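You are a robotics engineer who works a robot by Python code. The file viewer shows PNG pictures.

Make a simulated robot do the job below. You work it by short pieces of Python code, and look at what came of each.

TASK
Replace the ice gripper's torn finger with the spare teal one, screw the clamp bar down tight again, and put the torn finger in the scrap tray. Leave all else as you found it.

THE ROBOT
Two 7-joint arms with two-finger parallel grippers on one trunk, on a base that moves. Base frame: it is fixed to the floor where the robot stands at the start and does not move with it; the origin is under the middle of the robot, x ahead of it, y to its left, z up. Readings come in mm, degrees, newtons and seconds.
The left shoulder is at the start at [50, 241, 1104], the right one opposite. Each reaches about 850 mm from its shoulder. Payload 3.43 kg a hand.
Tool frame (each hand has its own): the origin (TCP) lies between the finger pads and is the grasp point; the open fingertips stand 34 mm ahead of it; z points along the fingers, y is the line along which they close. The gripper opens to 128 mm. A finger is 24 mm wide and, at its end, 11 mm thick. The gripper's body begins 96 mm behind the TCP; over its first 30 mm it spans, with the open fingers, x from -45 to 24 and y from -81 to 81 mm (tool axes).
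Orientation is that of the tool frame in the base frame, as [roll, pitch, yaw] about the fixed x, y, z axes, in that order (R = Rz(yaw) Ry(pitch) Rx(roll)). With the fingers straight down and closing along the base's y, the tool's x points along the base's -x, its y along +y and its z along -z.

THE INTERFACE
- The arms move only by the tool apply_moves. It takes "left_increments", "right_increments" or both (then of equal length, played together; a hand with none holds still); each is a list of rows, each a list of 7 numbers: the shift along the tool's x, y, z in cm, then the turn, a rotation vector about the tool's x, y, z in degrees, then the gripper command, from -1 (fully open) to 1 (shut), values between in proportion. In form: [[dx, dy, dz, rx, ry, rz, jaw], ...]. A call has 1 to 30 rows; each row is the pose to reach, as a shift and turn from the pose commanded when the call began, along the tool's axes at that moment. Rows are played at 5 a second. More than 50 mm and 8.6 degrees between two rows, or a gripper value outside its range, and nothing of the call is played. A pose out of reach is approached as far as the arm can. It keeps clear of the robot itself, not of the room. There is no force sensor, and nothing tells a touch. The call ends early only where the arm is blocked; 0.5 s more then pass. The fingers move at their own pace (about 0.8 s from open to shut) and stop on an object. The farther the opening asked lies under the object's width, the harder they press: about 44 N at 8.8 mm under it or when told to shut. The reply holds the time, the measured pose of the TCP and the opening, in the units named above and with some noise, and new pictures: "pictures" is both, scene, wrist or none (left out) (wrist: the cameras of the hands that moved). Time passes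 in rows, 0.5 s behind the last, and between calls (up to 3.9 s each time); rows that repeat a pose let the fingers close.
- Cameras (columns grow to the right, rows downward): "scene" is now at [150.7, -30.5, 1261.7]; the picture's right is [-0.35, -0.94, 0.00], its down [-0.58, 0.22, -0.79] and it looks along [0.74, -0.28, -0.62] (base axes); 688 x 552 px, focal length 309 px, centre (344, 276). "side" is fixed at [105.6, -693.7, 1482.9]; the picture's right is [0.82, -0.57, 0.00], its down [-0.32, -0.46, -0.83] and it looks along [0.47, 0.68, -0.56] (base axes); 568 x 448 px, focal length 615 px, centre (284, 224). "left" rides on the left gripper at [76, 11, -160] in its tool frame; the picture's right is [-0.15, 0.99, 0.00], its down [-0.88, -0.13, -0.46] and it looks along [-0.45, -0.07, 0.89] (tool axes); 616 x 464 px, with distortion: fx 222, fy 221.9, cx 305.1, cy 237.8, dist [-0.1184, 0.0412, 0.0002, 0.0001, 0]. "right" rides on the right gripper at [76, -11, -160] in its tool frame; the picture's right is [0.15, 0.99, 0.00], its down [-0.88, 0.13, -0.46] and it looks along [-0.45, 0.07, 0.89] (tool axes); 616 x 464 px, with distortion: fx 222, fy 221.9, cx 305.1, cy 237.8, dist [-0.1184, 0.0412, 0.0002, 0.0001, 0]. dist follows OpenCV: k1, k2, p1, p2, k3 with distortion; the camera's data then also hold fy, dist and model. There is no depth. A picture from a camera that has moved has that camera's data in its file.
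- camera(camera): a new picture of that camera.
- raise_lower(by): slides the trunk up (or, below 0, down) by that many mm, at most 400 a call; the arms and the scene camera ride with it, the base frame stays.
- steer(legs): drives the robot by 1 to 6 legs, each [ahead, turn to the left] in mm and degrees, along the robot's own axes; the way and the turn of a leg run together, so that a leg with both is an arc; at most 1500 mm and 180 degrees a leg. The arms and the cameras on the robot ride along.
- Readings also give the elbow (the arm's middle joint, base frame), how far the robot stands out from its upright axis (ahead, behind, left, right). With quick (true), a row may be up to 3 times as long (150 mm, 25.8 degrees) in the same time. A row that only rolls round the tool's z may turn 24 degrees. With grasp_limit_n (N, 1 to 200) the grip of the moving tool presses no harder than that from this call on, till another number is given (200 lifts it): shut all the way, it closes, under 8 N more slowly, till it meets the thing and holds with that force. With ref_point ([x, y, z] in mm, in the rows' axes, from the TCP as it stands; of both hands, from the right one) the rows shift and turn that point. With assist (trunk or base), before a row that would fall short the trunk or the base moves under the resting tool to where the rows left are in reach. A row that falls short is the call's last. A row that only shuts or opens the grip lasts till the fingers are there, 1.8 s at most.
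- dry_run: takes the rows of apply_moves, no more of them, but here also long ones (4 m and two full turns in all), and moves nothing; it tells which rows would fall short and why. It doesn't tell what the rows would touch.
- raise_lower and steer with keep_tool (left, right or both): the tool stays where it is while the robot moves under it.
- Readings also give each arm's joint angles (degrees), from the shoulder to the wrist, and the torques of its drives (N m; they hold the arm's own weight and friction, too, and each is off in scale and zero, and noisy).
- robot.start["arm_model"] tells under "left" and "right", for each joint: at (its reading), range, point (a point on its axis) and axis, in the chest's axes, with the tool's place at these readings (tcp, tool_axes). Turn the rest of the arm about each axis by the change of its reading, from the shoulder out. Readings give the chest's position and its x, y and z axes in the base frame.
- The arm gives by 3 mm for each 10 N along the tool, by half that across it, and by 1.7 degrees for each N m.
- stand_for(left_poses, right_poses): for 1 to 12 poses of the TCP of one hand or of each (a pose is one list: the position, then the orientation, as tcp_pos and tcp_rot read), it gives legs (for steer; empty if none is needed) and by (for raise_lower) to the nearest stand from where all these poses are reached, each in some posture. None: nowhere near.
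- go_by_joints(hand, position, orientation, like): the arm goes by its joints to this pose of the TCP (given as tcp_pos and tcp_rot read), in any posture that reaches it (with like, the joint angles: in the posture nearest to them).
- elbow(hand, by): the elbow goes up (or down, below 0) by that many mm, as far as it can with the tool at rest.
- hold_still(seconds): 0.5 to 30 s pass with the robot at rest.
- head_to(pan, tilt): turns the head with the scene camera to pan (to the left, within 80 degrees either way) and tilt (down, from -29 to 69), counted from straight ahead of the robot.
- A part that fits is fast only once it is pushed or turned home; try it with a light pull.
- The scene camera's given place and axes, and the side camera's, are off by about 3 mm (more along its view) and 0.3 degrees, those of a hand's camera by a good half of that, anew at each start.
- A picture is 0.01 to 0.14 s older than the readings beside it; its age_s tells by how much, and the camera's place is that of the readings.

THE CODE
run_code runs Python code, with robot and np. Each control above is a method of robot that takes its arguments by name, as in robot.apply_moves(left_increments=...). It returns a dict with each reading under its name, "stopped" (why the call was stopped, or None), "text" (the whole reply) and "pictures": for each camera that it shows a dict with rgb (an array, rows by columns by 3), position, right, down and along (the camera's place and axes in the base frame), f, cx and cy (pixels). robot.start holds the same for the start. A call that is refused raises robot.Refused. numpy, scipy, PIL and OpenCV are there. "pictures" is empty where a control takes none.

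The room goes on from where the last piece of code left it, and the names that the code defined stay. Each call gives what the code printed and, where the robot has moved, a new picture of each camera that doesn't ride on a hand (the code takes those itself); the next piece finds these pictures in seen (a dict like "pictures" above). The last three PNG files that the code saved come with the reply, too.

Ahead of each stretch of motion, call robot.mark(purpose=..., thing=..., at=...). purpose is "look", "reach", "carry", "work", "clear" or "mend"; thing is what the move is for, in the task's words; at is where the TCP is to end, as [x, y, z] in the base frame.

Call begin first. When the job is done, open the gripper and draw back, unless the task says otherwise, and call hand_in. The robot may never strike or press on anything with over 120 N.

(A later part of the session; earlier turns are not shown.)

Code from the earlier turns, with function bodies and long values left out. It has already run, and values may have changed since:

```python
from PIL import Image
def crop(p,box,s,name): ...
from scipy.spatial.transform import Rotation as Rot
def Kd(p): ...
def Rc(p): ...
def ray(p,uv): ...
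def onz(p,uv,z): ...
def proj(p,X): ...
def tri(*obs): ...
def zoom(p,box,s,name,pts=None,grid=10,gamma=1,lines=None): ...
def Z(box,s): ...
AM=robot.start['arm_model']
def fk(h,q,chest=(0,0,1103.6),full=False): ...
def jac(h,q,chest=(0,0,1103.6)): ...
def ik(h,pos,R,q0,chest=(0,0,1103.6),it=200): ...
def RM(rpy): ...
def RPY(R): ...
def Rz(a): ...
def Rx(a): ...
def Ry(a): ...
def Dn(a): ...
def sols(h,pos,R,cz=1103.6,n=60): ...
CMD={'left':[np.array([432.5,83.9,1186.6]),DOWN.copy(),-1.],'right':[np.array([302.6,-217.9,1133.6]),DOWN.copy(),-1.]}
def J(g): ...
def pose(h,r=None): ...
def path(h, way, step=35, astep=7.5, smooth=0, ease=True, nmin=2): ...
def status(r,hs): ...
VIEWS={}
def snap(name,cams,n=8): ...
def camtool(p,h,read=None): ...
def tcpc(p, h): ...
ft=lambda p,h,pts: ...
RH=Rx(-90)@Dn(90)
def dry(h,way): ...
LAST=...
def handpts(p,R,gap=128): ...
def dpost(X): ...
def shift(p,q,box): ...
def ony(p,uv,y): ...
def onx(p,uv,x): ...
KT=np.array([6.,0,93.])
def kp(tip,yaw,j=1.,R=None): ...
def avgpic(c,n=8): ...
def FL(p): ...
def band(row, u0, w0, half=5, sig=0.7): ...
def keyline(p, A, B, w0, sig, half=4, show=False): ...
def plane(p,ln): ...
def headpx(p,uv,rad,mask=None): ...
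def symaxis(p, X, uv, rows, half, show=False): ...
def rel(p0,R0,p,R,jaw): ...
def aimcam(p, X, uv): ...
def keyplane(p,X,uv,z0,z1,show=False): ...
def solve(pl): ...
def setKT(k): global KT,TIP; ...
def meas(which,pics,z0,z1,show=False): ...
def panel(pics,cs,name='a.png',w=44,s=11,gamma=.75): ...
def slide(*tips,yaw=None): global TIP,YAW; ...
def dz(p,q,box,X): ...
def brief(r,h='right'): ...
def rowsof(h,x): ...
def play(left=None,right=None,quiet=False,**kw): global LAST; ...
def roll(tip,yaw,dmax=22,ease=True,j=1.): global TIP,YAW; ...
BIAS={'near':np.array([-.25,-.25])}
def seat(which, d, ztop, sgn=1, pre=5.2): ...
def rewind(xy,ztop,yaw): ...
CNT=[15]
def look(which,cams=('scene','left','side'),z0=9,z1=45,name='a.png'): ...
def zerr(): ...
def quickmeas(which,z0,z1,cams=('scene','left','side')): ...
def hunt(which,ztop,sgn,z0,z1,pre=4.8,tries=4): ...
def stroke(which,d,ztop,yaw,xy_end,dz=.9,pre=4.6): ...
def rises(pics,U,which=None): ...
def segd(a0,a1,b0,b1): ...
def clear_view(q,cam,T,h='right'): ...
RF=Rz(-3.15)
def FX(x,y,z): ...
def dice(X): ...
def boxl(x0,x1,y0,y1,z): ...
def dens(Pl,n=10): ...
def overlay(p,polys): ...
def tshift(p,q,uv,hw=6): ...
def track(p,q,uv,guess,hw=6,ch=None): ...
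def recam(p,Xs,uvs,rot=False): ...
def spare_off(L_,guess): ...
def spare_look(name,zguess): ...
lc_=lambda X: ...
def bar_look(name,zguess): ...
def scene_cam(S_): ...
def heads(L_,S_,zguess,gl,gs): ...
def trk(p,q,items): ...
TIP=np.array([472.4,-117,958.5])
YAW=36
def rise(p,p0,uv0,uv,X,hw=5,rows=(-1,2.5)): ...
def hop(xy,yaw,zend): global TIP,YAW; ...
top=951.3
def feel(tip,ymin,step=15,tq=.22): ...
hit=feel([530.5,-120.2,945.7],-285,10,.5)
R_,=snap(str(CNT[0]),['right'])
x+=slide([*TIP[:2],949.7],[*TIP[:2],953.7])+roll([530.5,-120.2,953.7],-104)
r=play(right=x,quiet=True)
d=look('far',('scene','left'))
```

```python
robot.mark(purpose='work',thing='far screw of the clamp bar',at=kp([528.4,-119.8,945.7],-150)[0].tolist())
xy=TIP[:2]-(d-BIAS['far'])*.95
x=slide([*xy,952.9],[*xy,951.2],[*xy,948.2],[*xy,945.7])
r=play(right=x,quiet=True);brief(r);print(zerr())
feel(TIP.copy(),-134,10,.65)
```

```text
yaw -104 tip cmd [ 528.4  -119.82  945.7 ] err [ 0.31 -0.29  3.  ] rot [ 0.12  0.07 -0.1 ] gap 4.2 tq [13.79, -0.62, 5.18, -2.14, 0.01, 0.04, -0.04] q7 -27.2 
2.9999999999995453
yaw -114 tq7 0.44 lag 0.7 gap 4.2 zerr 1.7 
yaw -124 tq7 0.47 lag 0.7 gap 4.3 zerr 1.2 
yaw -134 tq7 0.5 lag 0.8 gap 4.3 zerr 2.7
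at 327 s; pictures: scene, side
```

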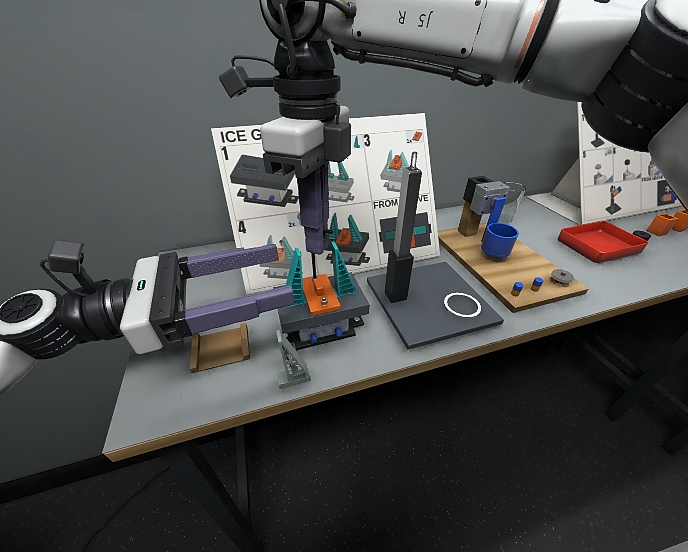

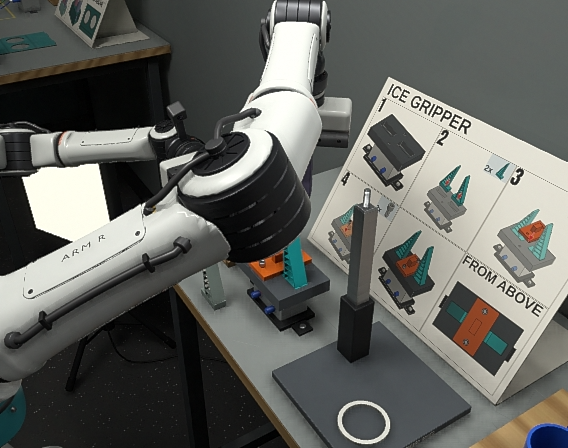

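```python
feel(TIP.copy(),-224,10,.72)
```

```text
yaw -144 tq7 0.55 lag 0.9 gap 4.3 zerr 2.4 
yaw -154 tq7 0.48 lag 1.1 gap 4.3 zerr 3.0 
yaw -164 tq7 0.63 lag 1.2 gap 4.4 zerr 3.0 
yaw -174 tq7 1.06 lag 1.8 gap 6.9 zerr 3.0
at 330 s; pictures: scene, side
```

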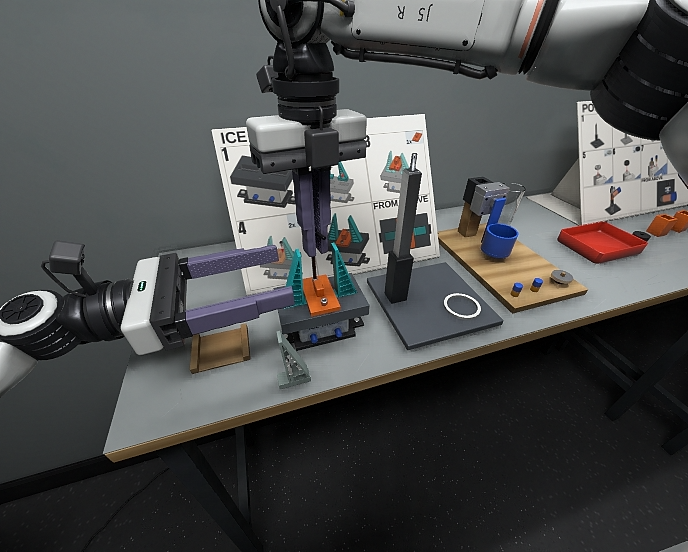

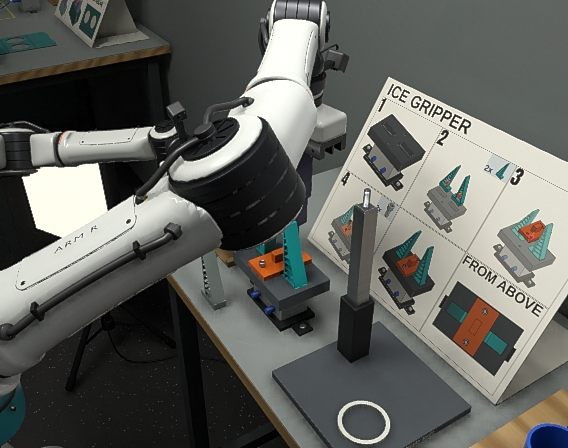

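```python
robot.mark(purpose='reach',thing='near screw of the clamp bar',at=kp([472.4,-116.9,957.5],25)[0].tolist())
r=play(right=roll(TIP,-161,7,ease=False),quiet=True);brief(r)
if r['right_finger_gap']<4.7:
    hop((472.4,-116.9),25,957.5);WHICH='near'
    d=look('near',('scene','left'));print(d)
```

```text
yaw -161 tip cmd [ 528.4  -119.82  945.7 ] err [0.44 1.63 2.2 ] rot [ 0.29 -0.22  0.1 ] gap 4.2 tq [13.64, -0.36, 4.14, -1.6, -0.05, 0.54, 0.07] q7 29.9 
yaw 25 tip cmd [ 472.4 -116.9  957.5] err [-0.97 -0.45 -0.3 ] rot [0.18 0.08 0.2 ] gap 4.2 tq [14.44, 0.21, 6.38, -1.21, 0.08, 0.15, 0.04] q7 -144.6 
offset [-0.92 -0.72] tilt [-0.27 -0.3 ] resid [0. 0.] {'scene': array([323.78, 301.19]), 'left': array([327.62, 241.6 ])}
rise {'scene': array([3.2 , 0.81]), 'left': array([4.05, 0.91])}
[-0.92 -0.72]
at 336 s; pictures: scene, side, a.png
```

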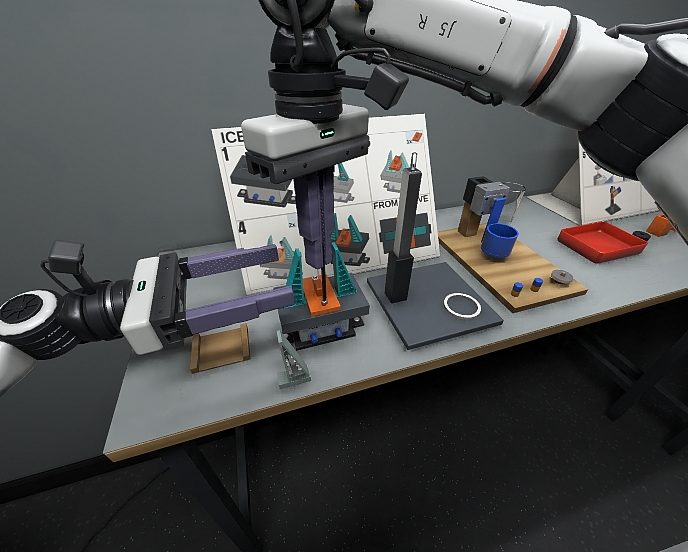

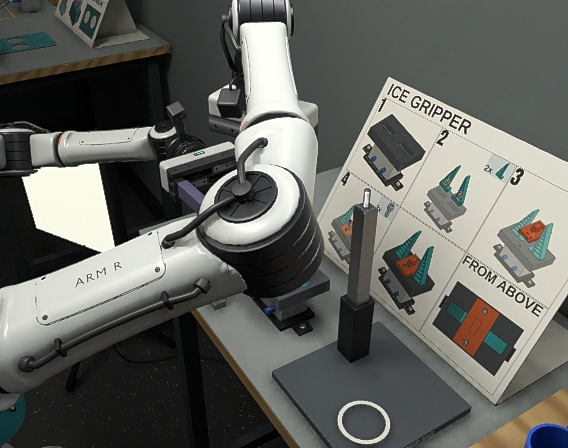

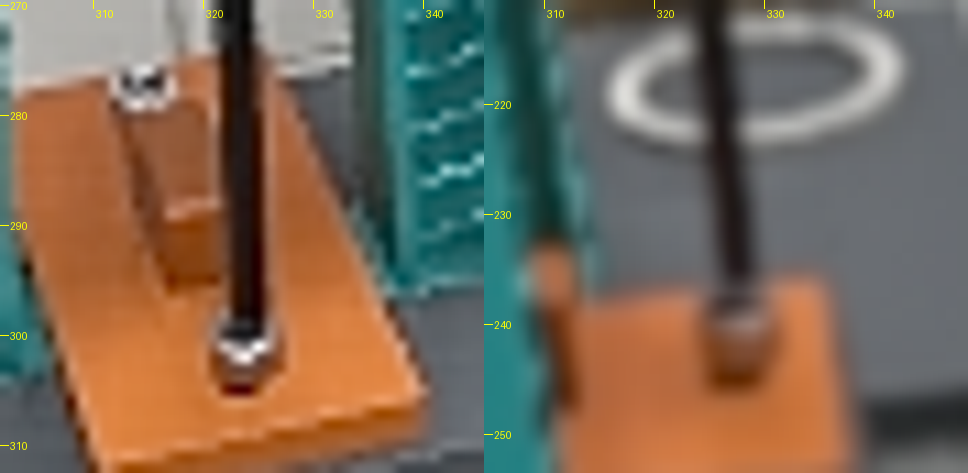

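```python
robot.mark(purpose='work',thing='near screw of the clamp bar',at=kp([472.4,-116.9,948.8],-280)[0].tolist())
stroke('near',d,954.3,-280,(472.6,-116.6),dz=-.85);print('zerr',zerr())
ze=zerr()
rewind((472.8,-116.4),953.5,25)
d=look('near',('scene','left'));print(d)
```

```text
yaw -280 tip cmd [ 472.6  -116.6   948.85] err [0.29 0.58 1.7 ] rot [-0.1   0.02 -0.1 ] gap 4.2 tq [13.17, 0.89, 4.65, -4.21, -0.2, -0.38, -0.04] q7 148.0 
zerr 1.6999999999995907
yaw 25 tip cmd [ 472.8 -116.4  956.5] err [0.79 0.89 1.7 ] rot [-0.04  0.09  0.1 ] gap 4.2 tq [14.19, 0.43, 6.39, -1.26, -0.05, 0.01, -0.03] q7 -144.6 
offset [0.77 1.18] tilt [-0.59  0.02] resid [0. 0.] {'scene': array([324.08, 300.79]), 'left': array([327.76, 241.58])}
rise {'scene': array([2.65, 0.77]), 'left': array([2.6 , 0.49])}
[0.77 1.18]
at 347 s; pictures: scene, side, a.png
```

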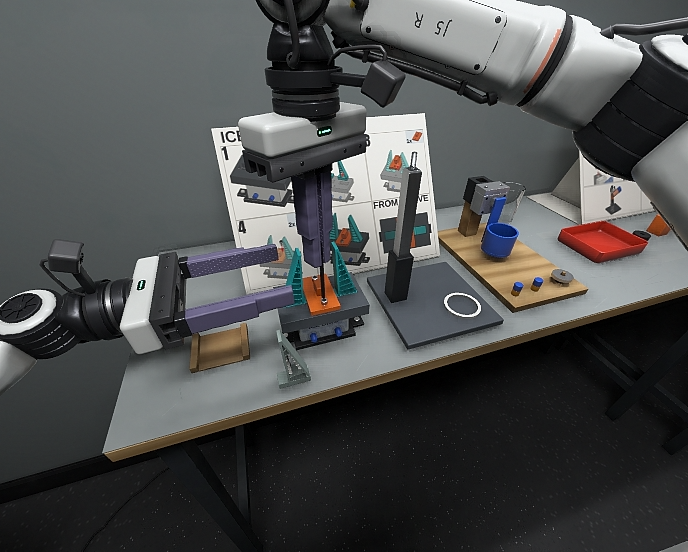

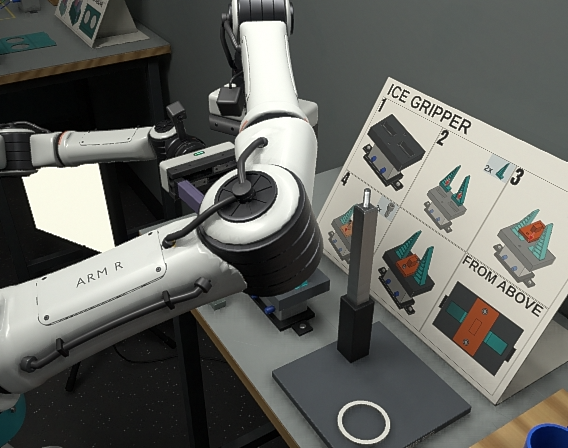

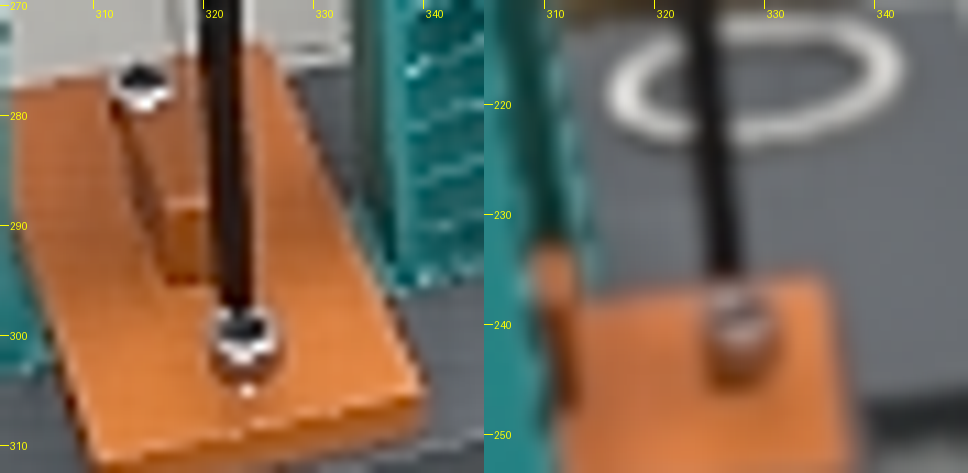

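```python
robot.mark(purpose='work',thing='near screw of the clamp bar',at=kp([472.4,-116.9,948.0],-280)[0].tolist())
stroke('near',d,953.45,-280,(472.5,-116.7),dz=-.85);print('zerr',zerr())
rewind((472.5,-116.7),952.6,25)
d=look('near',('scene','left'));print(d)
```

```text
yaw -280 tip cmd [ 472.5 -116.7  948. ] err [0.37 1.49 0.1 ] rot [-0.26  0.25 -0.1 ] gap 4.2 tq [13.25, 0.07, 4.12, -4.08, -0.39, -0.08, 0.04] q7 148.7 
zerr 0.0999999999994543
yaw 25 tip cmd [ 472.5 -116.7  955.6] err [0.7  0.56 1.5 ] rot [-0.09 -0.04  0.  ] gap 4.2 tq [14.2, -0.52, 6.02, -1.15, -0.08, -0.01, 0.05] q7 -144.1 
offset [-0.23  1.26] tilt [-0.32 -0.1 ] resid [ 0. -0.] {'scene': array([324.03, 301.57]), 'left': array([327.77, 241.56])}
rise {'scene': array([1.4 , 0.89]), 'left': array([5.55, 0.48])}
[-0.23  1.26]
at 359 s; pictures: scene, side, a.png
```

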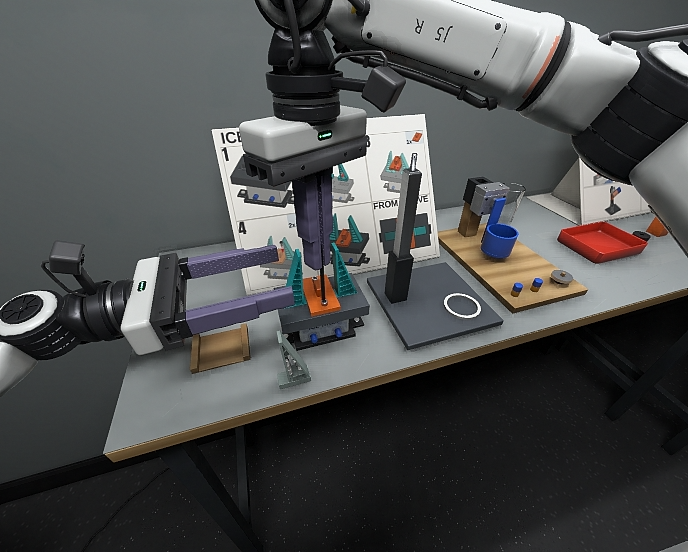

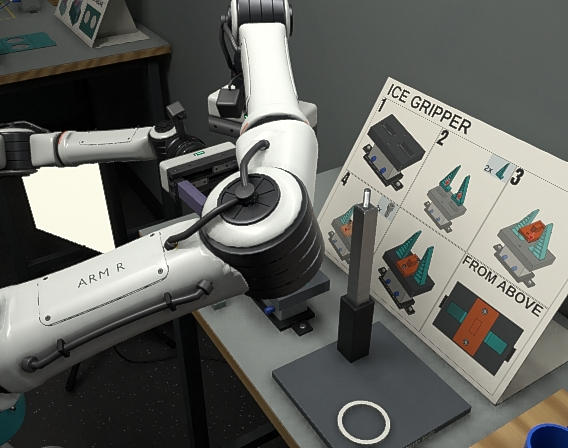

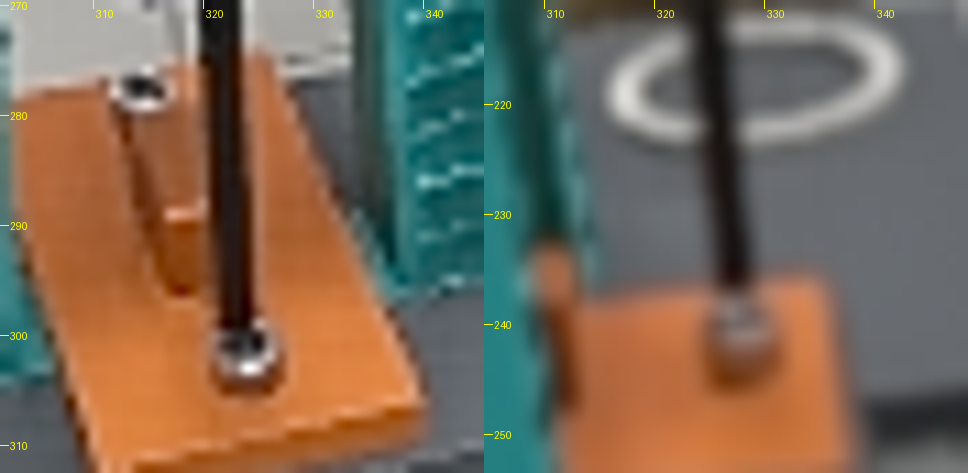

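```python
robot.mark(purpose='work',thing='near screw of the clamp bar',at=kp([472.4,-116.9,947.2],-280)[0].tolist())
stroke('near',d,952.5,-280,(472.5,-117.0),dz=-.85);print('zerr',zerr())
rewind((472.5,-117.1),951.7,25)
d=look('near',('scene','left'));print(d)
```

```text
yaw -280 tip cmd [ 472.5  -117.    947.05] err [0.15 1.27 1.4 ] rot [-0.06  0.21 -0.3 ] gap 4.2 tq [12.68, 0.36, 4.25, -4.22, -0.55, 0.31, -0.04] q7 149.3 
zerr 1.3999999999996362
yaw 25 tip cmd [ 472.5 -117.1  954.7] err [-0.7  -0.64 -0.3 ] rot [ 0.08 -0.18  0.  ] gap 4.2 tq [14.51, -0.62, 6.3, -1.64, 0.07, 0.14, -0.03] q7 -144.0 
offset [-0.17 -0.3 ] tilt [-0.44 -0.25] resid [0. 0.] {'scene': array([323.9 , 300.55]), 'left': array([327.8 , 241.59])}
rise {'scene': array([0.85, 0.92]), 'left': array([1.35, 0.63])}
[-0.17 -0.3 ]
at 371 s; pictures: scene, side, a.png
```

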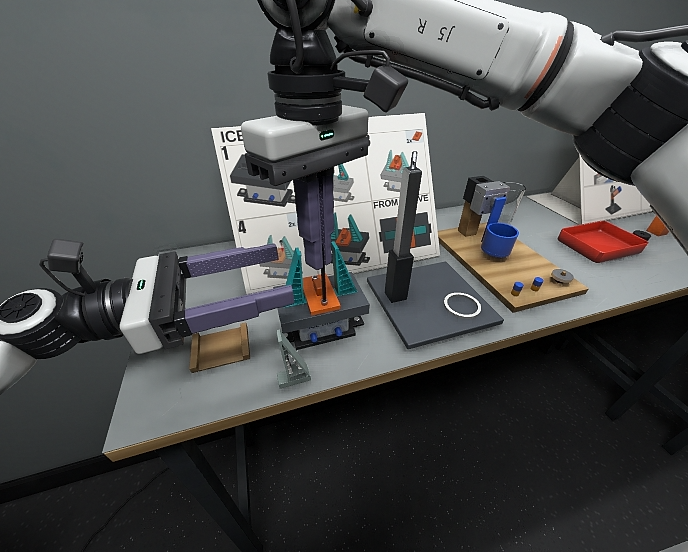

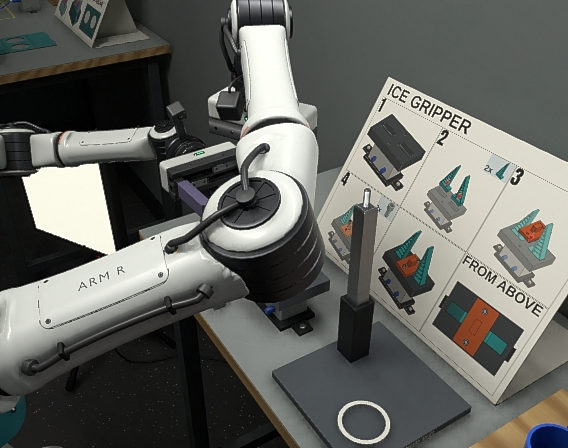

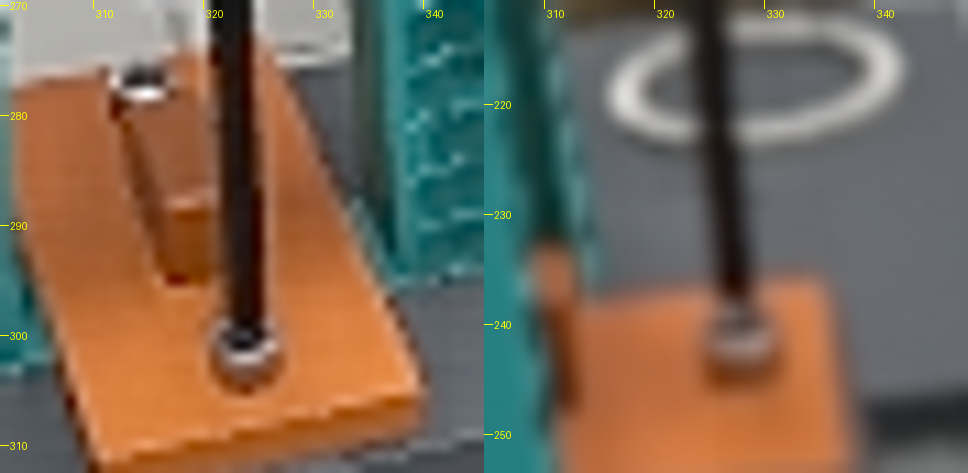

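```python
robot.mark(purpose='work',thing='near screw of the clamp bar',at=kp([472.4,-116.9,946.3],-280)[0].tolist())
stroke('near',d,951.5,-200,(472.5,-116.8),dz=-.65);print('zerr',zerr())
if abs(LAST['right_joint torques'][6])<.4: feel(TIP.copy(),-279,20,.5)
```

```text
yaw -200 tip cmd [ 472.5  -116.8   946.25] err [0.05 0.69 1.8 ] rot [ 0.07  0.19 -0.  ] gap 4.2 tq [12.18, -0.87, 4.95, -3.01, 0.1, -0.15, 0.08] q7 76.5 
zerr 1.7999999999994998
yaw -220 tq7 0.11 lag 0.1 gap 4.2 zerr 1.6 
yaw -240 tq7 0.18 lag 0.2 gap 4.2 zerr 1.1 
yaw -260 tq7 0.23 lag 0.2 gap 4.2 zerr 0.5 
yaw -280 tq7 0.3 lag 0.2 gap 4.2 zerr 1.3
at 379 s; pictures: scene, side
```

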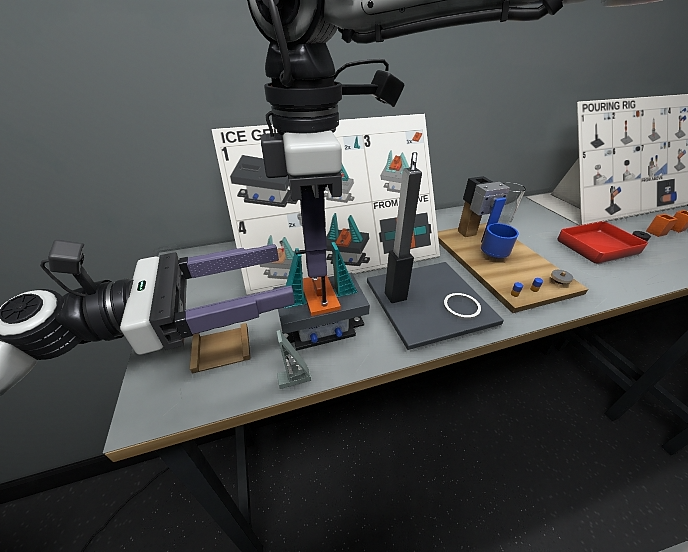

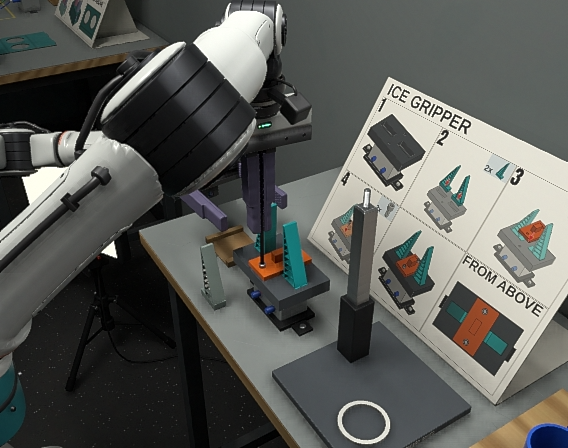

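```python
robot.mark(purpose='work',thing='near screw of the clamp bar',at=kp([472.5,-116.9,945.7],-80)[0].tolist())
x=roll(TIP,-276,7,ease=False)
x+=slide([*TIP[:2],950],[*TIP[:2],953.8])+roll([472.5,-117.0,953.8],25)
r=play(right=x,quiet=True);brief(r)
d=look('near',('scene','left'));print(d)
```

```text
yaw 25 tip cmd [ 472.5 -117.   953.8] err [-0.72  1.13  1.7 ] rot [-0.22  0.01  0.1 ] gap 4.2 tq [14.52, -0.61, 6.34, -1.59, 0.09, 0.15, 0.01] q7 -144.5 
offset [-0.48  0.91] tilt [-0.57 -0.14] resid [0. 0.] {'scene': array([324.04, 301.65]), 'left': array([327.73, 241.63])}
rise {'scene': array([0.35, 0.79]), 'left': array([0.8 , 0.84])}
[-0.48  0.91]
at 385 s; pictures: scene, side, a.png
```

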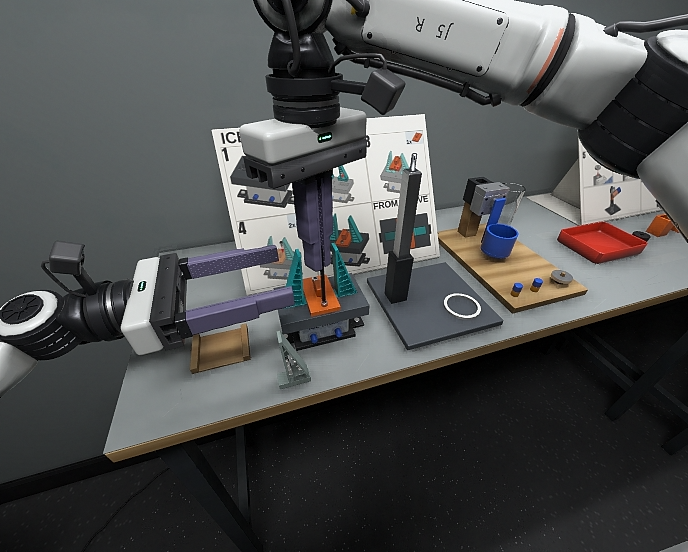

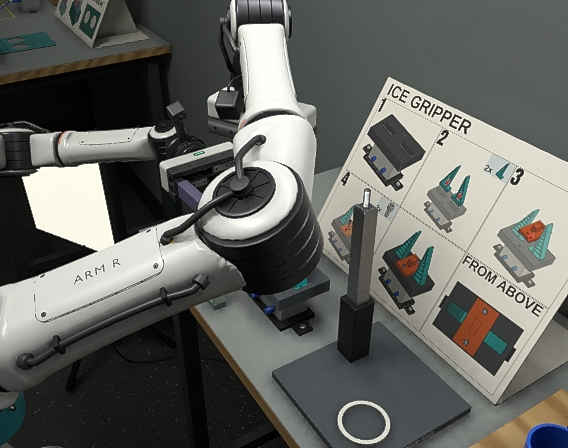

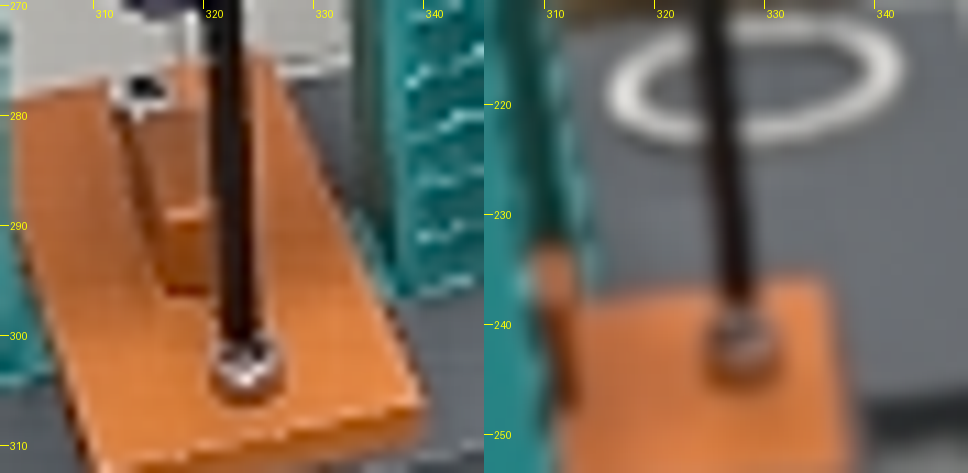

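```python
xy=TIP[:2]-(d-BIAS['near'])*.9
x=slide([*xy,953],[*xy,951.2],[*xy,948.2],[*xy,945.9])+roll([*xy,945.9],-5,7.6,ease=False)
r=play(right=x,quiet=True);brief(r);print(zerr())
if r['right_joint torques'][6]>.2:
    if not feel(TIP.copy(),-44,40,.62): feel(TIP.copy(),-130,7.5,.75)
```

```text
yaw -5 tip cmd [ 472.8  -117.42  945.9 ] err [-1.69 -0.56  2.8 ] rot [-0.04 -0.5   0.7 ] gap 4.2 tq [12.06, -0.25, 4.23, -1.45, 0.29, 0.31, 0.35] q7 -115.7 
2.799999999999727
yaw -45 tq7 0.49 lag 0.9 gap 4.3 zerr 2.2 
yaw -52.5 tq7 0.53 lag 0.8 gap 4.3 zerr 1.9 
yaw -60.0 tq7 0.54 lag 1.0 gap 4.3 zerr 2.4 
yaw -67.5 tq7 0.57 lag 1.3 gap 4.3 zerr 1.4 
yaw -75.0 tq7 0.63 lag 1.1 gap 4.5 zerr 2.0 
yaw -82.5 tq7 0.69 lag 1.0 gap 4.5 zerr 2.3 
yaw -90.0 tq7 1.02 lag 2.2 gap 5.6 zerr 2.2
at 393 s; pictures: scene, side
```

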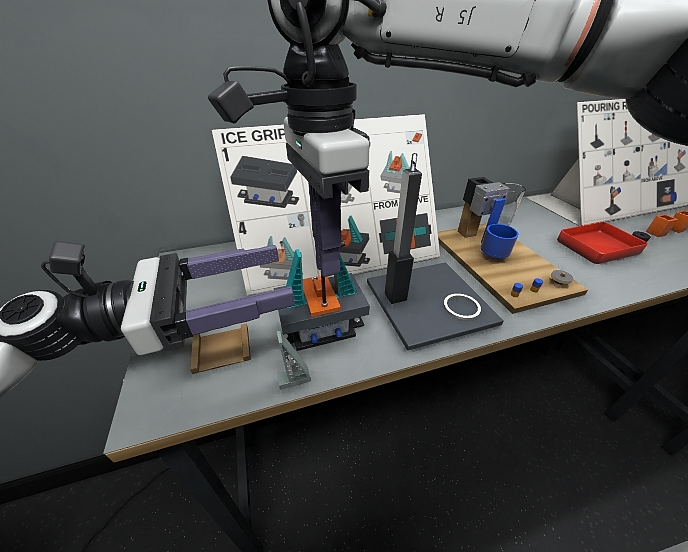

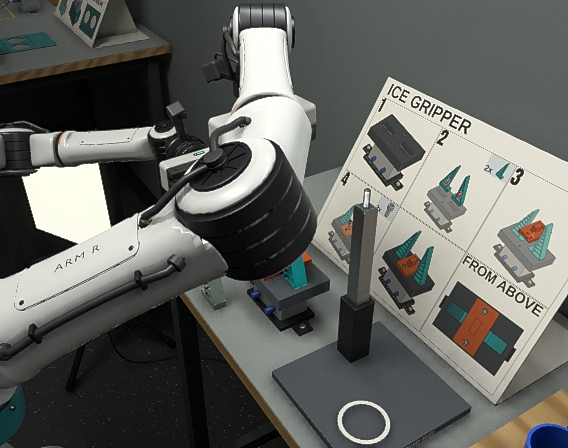

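```python
ims=[Image.fromarray(VIEWS[k]['rgb']) for k in ('1le','2le','4le','5le')]
W=Image.new('RGB',(1232,928))
for i,im in enumerate(ims): W.paste(im,((i%2)*616,(i//2)*464))
W.save('a.png')
p=VIEWS['0sc'];print(proj(p,np.array([[508,58,874.]])))
u,v=np.ravel(proj(p,np.array([[508,58,874.]])))[:2].astype(int)
zoom(p,(u-50,v-40,u+50,v+40),9,'b.png',gamma=.8)
p=VIEWS['0si'];u,v=np.ravel(proj(p,np.array([[508,58,874.]])))[:2].astype(int)
zoom(p,(u-50,v-40,u+50,v+40),9,'c.png',gamma=.8)
```

```text
[[208.5  353.15]]
at 393 s; pictures: a.png, b.png, c.png
```

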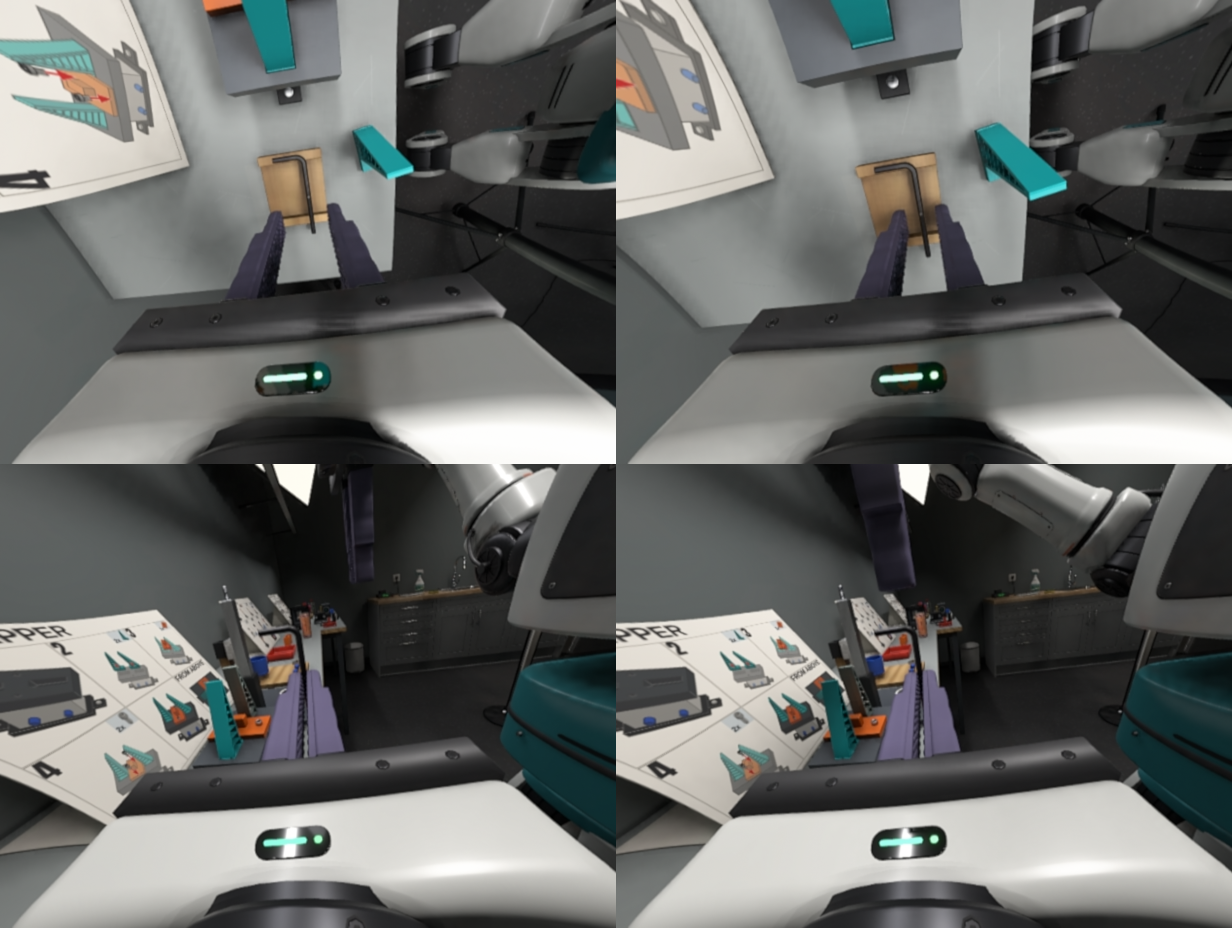

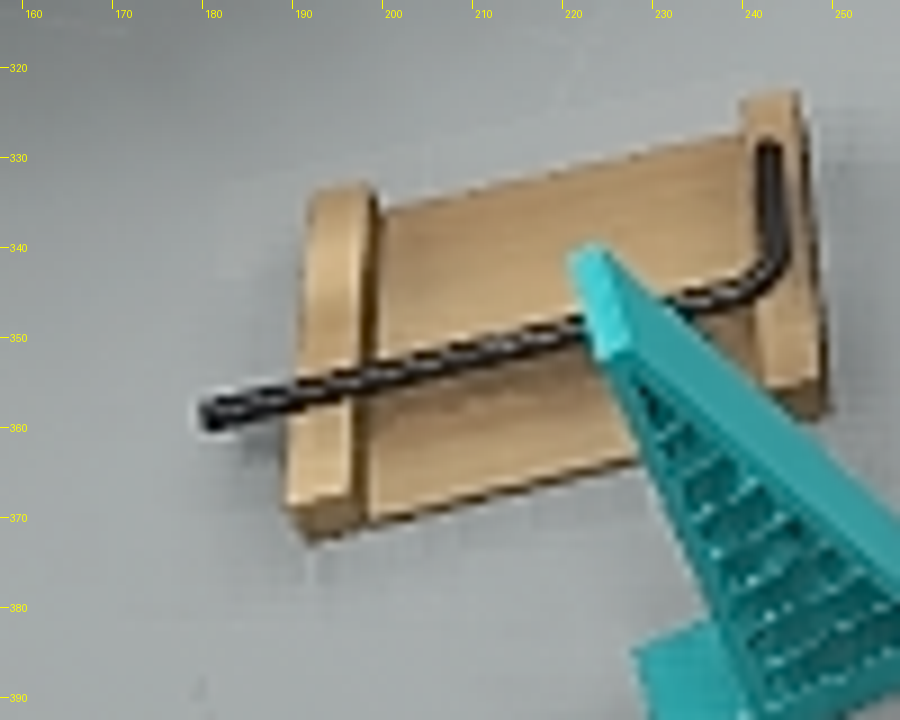

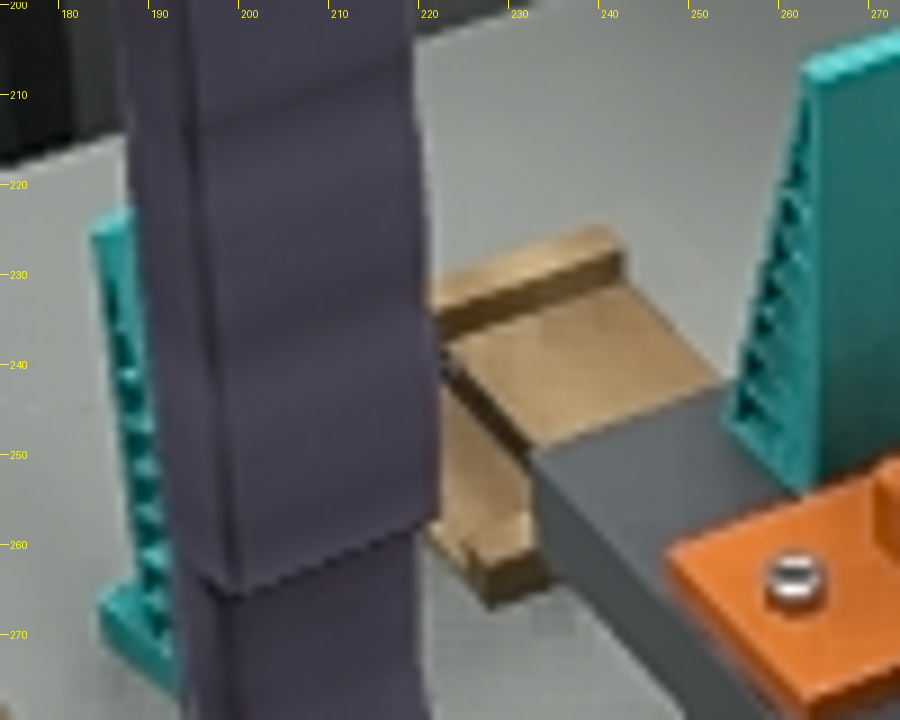

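```python
HK=np.array([445,-60,1000.]);HL=np.array([445,-31,1041.])
robot.mark(purpose='carry',thing='hex key',at=kp(HK,0)[0].tolist())
x=roll(TIP,-81,7,ease=False)+slide([*TIP[:2],951],[*TIP[:2],960])
keep=CMD['right'];CMD['right']=list(x[-1])
x2=path('right',[kp([468,-114,990],-58),kp([448,-98,1005],-22),kp([445,-80,1003],-5),kp(HK,0)],step=22,smooth=.8)
CMD['right']=keep
l=path('left',[((474,-26,1026),RH,J(66)),(HL,RH,J(34))],step=10,smooth=1.5)
R_=x+x2
print(len(R_),len(l))
for i,q in enumerate(R_):
    a=l[min(i,len(l)-1)];t=q[0]+q[1]@KT
    print(i,t.round(0),a[0].round(0),round(dice(handpts(q[0],q[1],5)),0),round(dice(handpts(a[0],a[1],(1-a[2])*64)),0))
print(dry('left',[(HL,RH)]));print(dry('right',[kp(HK,0)[:2]]))
r=play(left=l,right=R_)
TIP=HK.copy();YAW=0
ps=snap('h1',['left','scene','right'],8)
p=ps[0];zoom(p,(230,110,380,290),5,'a.png',gamma=.7,pts=proj(p,np.array([HK+(0,0,z) for z in (41,60,94)])))
p=ps[1];u,v=np.ravel(proj(p,HL[None]))[:2].astype(int);zoom(p,(u-60,v-60,u+70,v+60),7,'b.png',gamma=.7)
```

```text
17 8
0 [ 473. -117.  946.] [ 489.  -33. 1007.] 6.0 32.0
1 [ 473. -117.  946.] [ 483.  -31. 1014.] 7.0 27.0
2 [ 473. -117.  951.] [ 477.  -29. 1021.] 7.0 25.0
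3 [ 473. -117.  960.] [ 470.  -28. 1027.] 7.0 25.0
4 [ 472. -117.  965.] [ 462.  -28. 1032.] 9.0 26.0
5 [ 470. -116.  975.] [ 454.  -30. 1037.] 16.0 26.0
6 [ 469. -115.  984.] [ 448.  -31. 1040.] 25.0 29.0
7 [ 466. -113.  990.] [ 445.  -31. 1041.] 32.0 32.0
8 [ 462. -109.  994.] [ 445.  -31. 1041.] 36.0 32.0
9 [ 458. -106.  997.] [ 445.  -31. 1041.] 37.0 32.0
10 [ 454. -103. 1000.] [ 445.  -31. 1041.] 39.0 32.0
11 [ 450. -100. 1003.] [ 445.  -31. 1041.] 42.0 32.0
12 [ 448.  -95. 1004.] [ 445.  -31. 1041.] 45.0 32.0
13 [ 446.  -88. 1004.] [ 445.  -31. 1041.] 47.0 32.0
14 [ 445.  -77. 1003.] [ 445.  -31. 1041.] 48.0 32.0
15 [ 445.  -66. 1001.] [ 445.  -31. 1041.] 47.0 32.0
16 [ 445.  -60. 1000.] [ 445.  -31. 1041.] 48.0 32.0
every row is in reach
every row is in reach
t 396.7 stopped None chest [-0.5, -1.2, 1102.2]
  left pos [ 444.2  -29.4 1041.8] err [-0.8   1.63  0.78] rot err [0.28 0.11 0.1 ] gap 34.2 
     q [57.2, 41.6, -58.7, 105.6, 139.9, -37.5, 113.0] tq [12.09, 0.84, 6.93, 2.37, 0.5, 0.51, -0.08]
  right pos [ 452.5  -60.4 1093. ] err [ 0.12 -1.23 -0.  ] rot err [-0.1  0.1  0. ] gap 4.1 
     q [118.3, 17.4, -88.7, 79.1, -64.7, 104.1, -114.7] tq [13.33, 0.65, 5.81, -2.14, 0.01, -0.04, 0.05]
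at 397 s; pictures: scene, side, a.png, b.png
```

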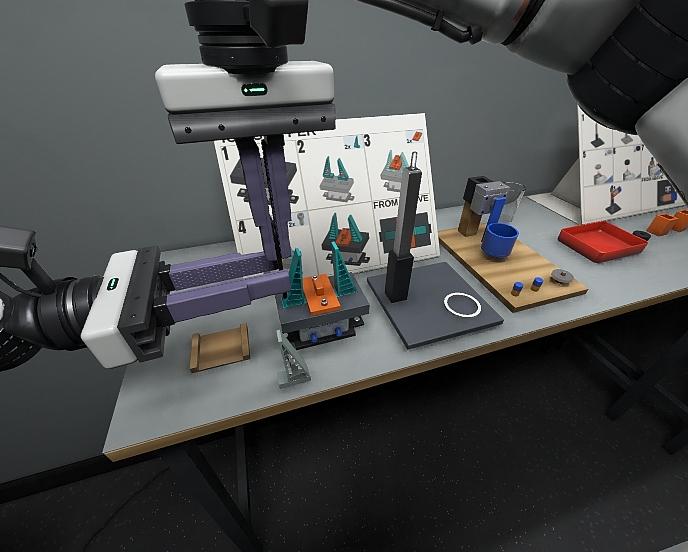

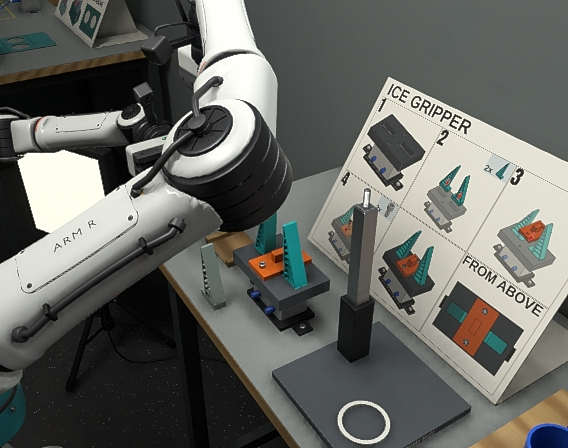

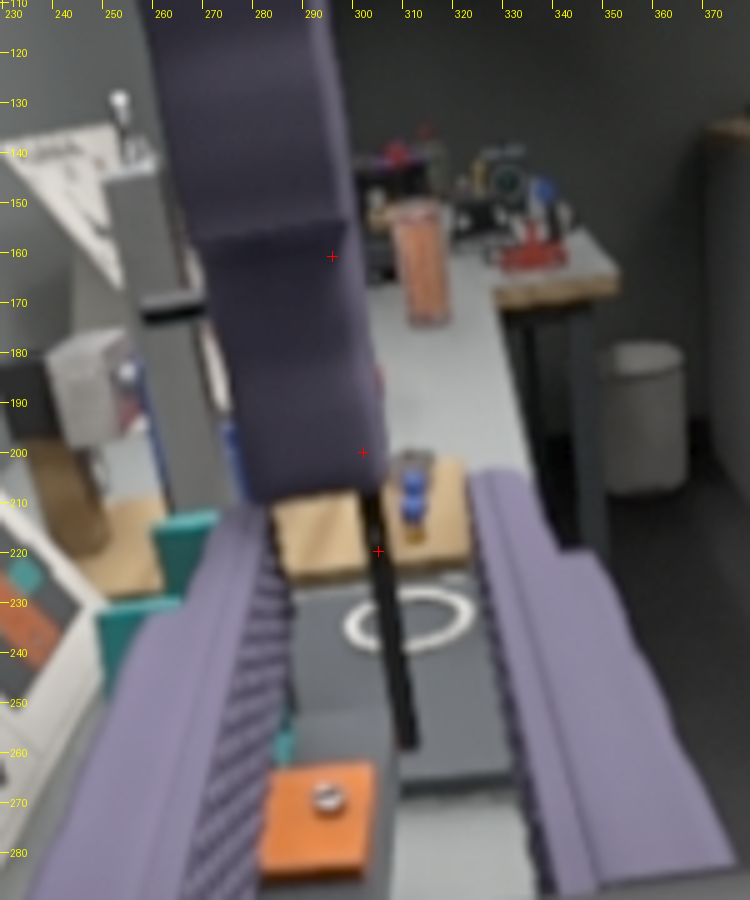

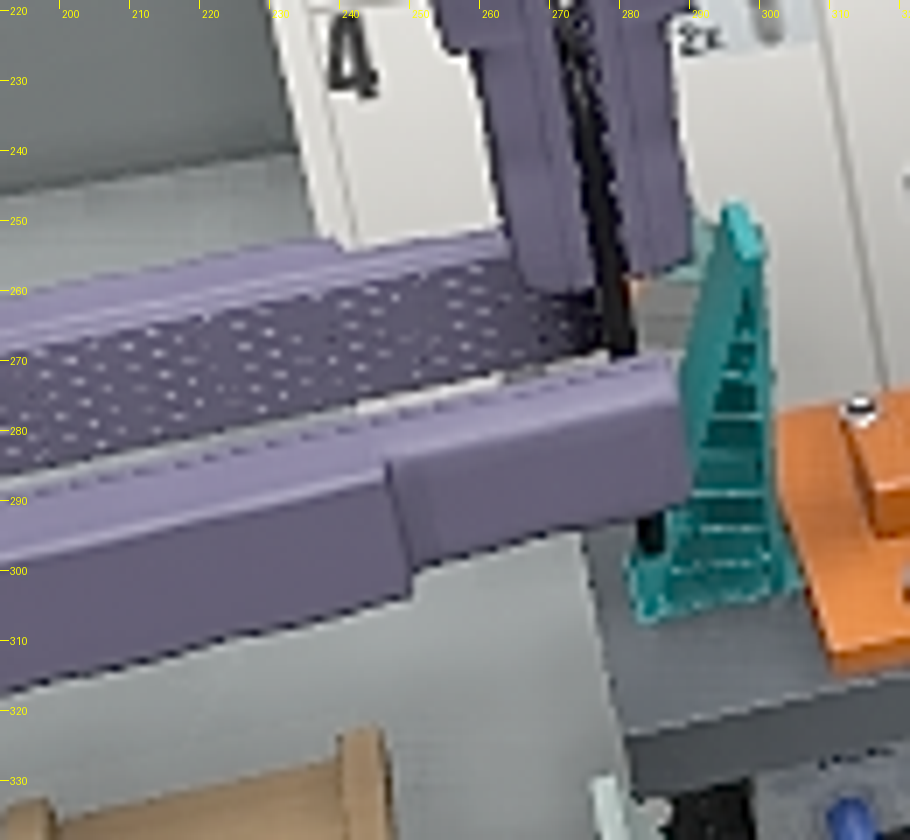

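```python
p=VIEWS['h1sc'];u,v=np.ravel(proj(p,HL[None]))[:2].astype(int);f=Z((u-60,v-60,u+70,v+60),7)
print('key',onx(p,f(620,340),445),onx(p,f(652,545),445))
print('near finger tip inner top',onx(p,f(668,356),444.2-17.1),'outer',onx(p,f(686,400),444.2-28),onx(p,f(694,497),444.2-28))
print('far finger?',onx(p,f(590,292),444.2+17.1))
p=VIEWS['h1le'];g=Z((230,110,380,290),5)
print('key L',ony(p,g(378,530),-61),ony(p,g(408,745),-61))
print('fingers L',ony(p,g(272,507),-63.4),ony(p,g(472,474),-63.4))
```

```text
key [ 445.    -63.33 1050.16] [ 445.    -63.26 1005.05]
near finger tip inner top [ 427.1   -68.29 1058.06] outer [ 416.2   -68.58 1057.18] [ 416.2   -67.74 1037.88]
far finger? [ 461.3   -61.43 1049.57]
key L [ 444.62  -61.   1044.84] [445.37 -61.   998.01]
fingers L [ 463.29  -63.4  1051.21] [ 426.39  -63.4  1052.2 ]
at 397 s; pictures: none, as the robot has not moved
```

```python
p=VIEWS['h1sc'];zoom(p,(535,185,688,285),7,'a.png',gamma=.8)
zoom(VIEWS['4le'],(220,110,380,250),6,'b.png',gamma=.7)
Image.fromarray(VIEWS['h1ri']['rgb']).save('c.png')
print(AM['right']['range'])
q=LAST['right_joint angles'];P=fk('right',q,(0,0,1103.6),True);print(P[2],P[0])
for t in (20,30,40):
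  for yw in (90,-90):
    R=RF@Rx(-t)@Dn(yw)
    print(t,yw,dry('right',[(np.array([425,-42,938.]),R)]))
```

```text
[[-66.0, 170.0], [-23.0, 147.0], [-147.0, 147.0], [2.0, 144.0], [-164.0, 164.0], [-115.0, 115.0], [-172.0, 172.0]]
[[  50.   -176.8  1103.6 ]
 [  50.   -241.2  1103.6 ]
 [ 128.13 -269.02 1145.63]
 [ 315.5  -314.81 1247.  ]
 [ 370.11 -239.74 1278.74]
 [ 453.1   -60.24 1328.66]
 [ 453.08  -60.2  1273.66]] [ 453.    -59.94 1092.66]
20 90 right hand would fall short: row 1 (row 1: joint 6, 7 at its end (1 is at the shoulder); short by 30.0 mm and 17.0 degrees; another posture of the arm reaches the last pose; with assist the robot looks for a place from which the rows are in reach)
20 -90 every row is in reach
30 90 right hand would fall short: row 1 (row 1: joint 6, 7 at its end (1 is at the shoulder); short by 36.0 mm and 21.0 degrees; another posture of the arm reaches the last pose; with assist the robot looks for a place from which the rows are in reach)
30 -90 every row is in reach
40 90 right hand would fall short: row 1 (row 1: joint 6, 7 at its end (1 is at the shoulder); short by 43.0 mm and 26.0 degrees; the last pose is in reach with the trunk moved by -100.0 mm; with assist the robot looks for a place from which the rows are in reach)
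40 -90 right hand would fall short: row 1 (row 1: the arm would meet the other arm; short by 20.0 mm and 12.0 degrees; the last pose is in reach with the trunk moved by -100.0 mm; with assist the robot looks for a place from which the rows are in reach)
at 397 s; pictures: scene, side, a.png, b.png, c.png
```

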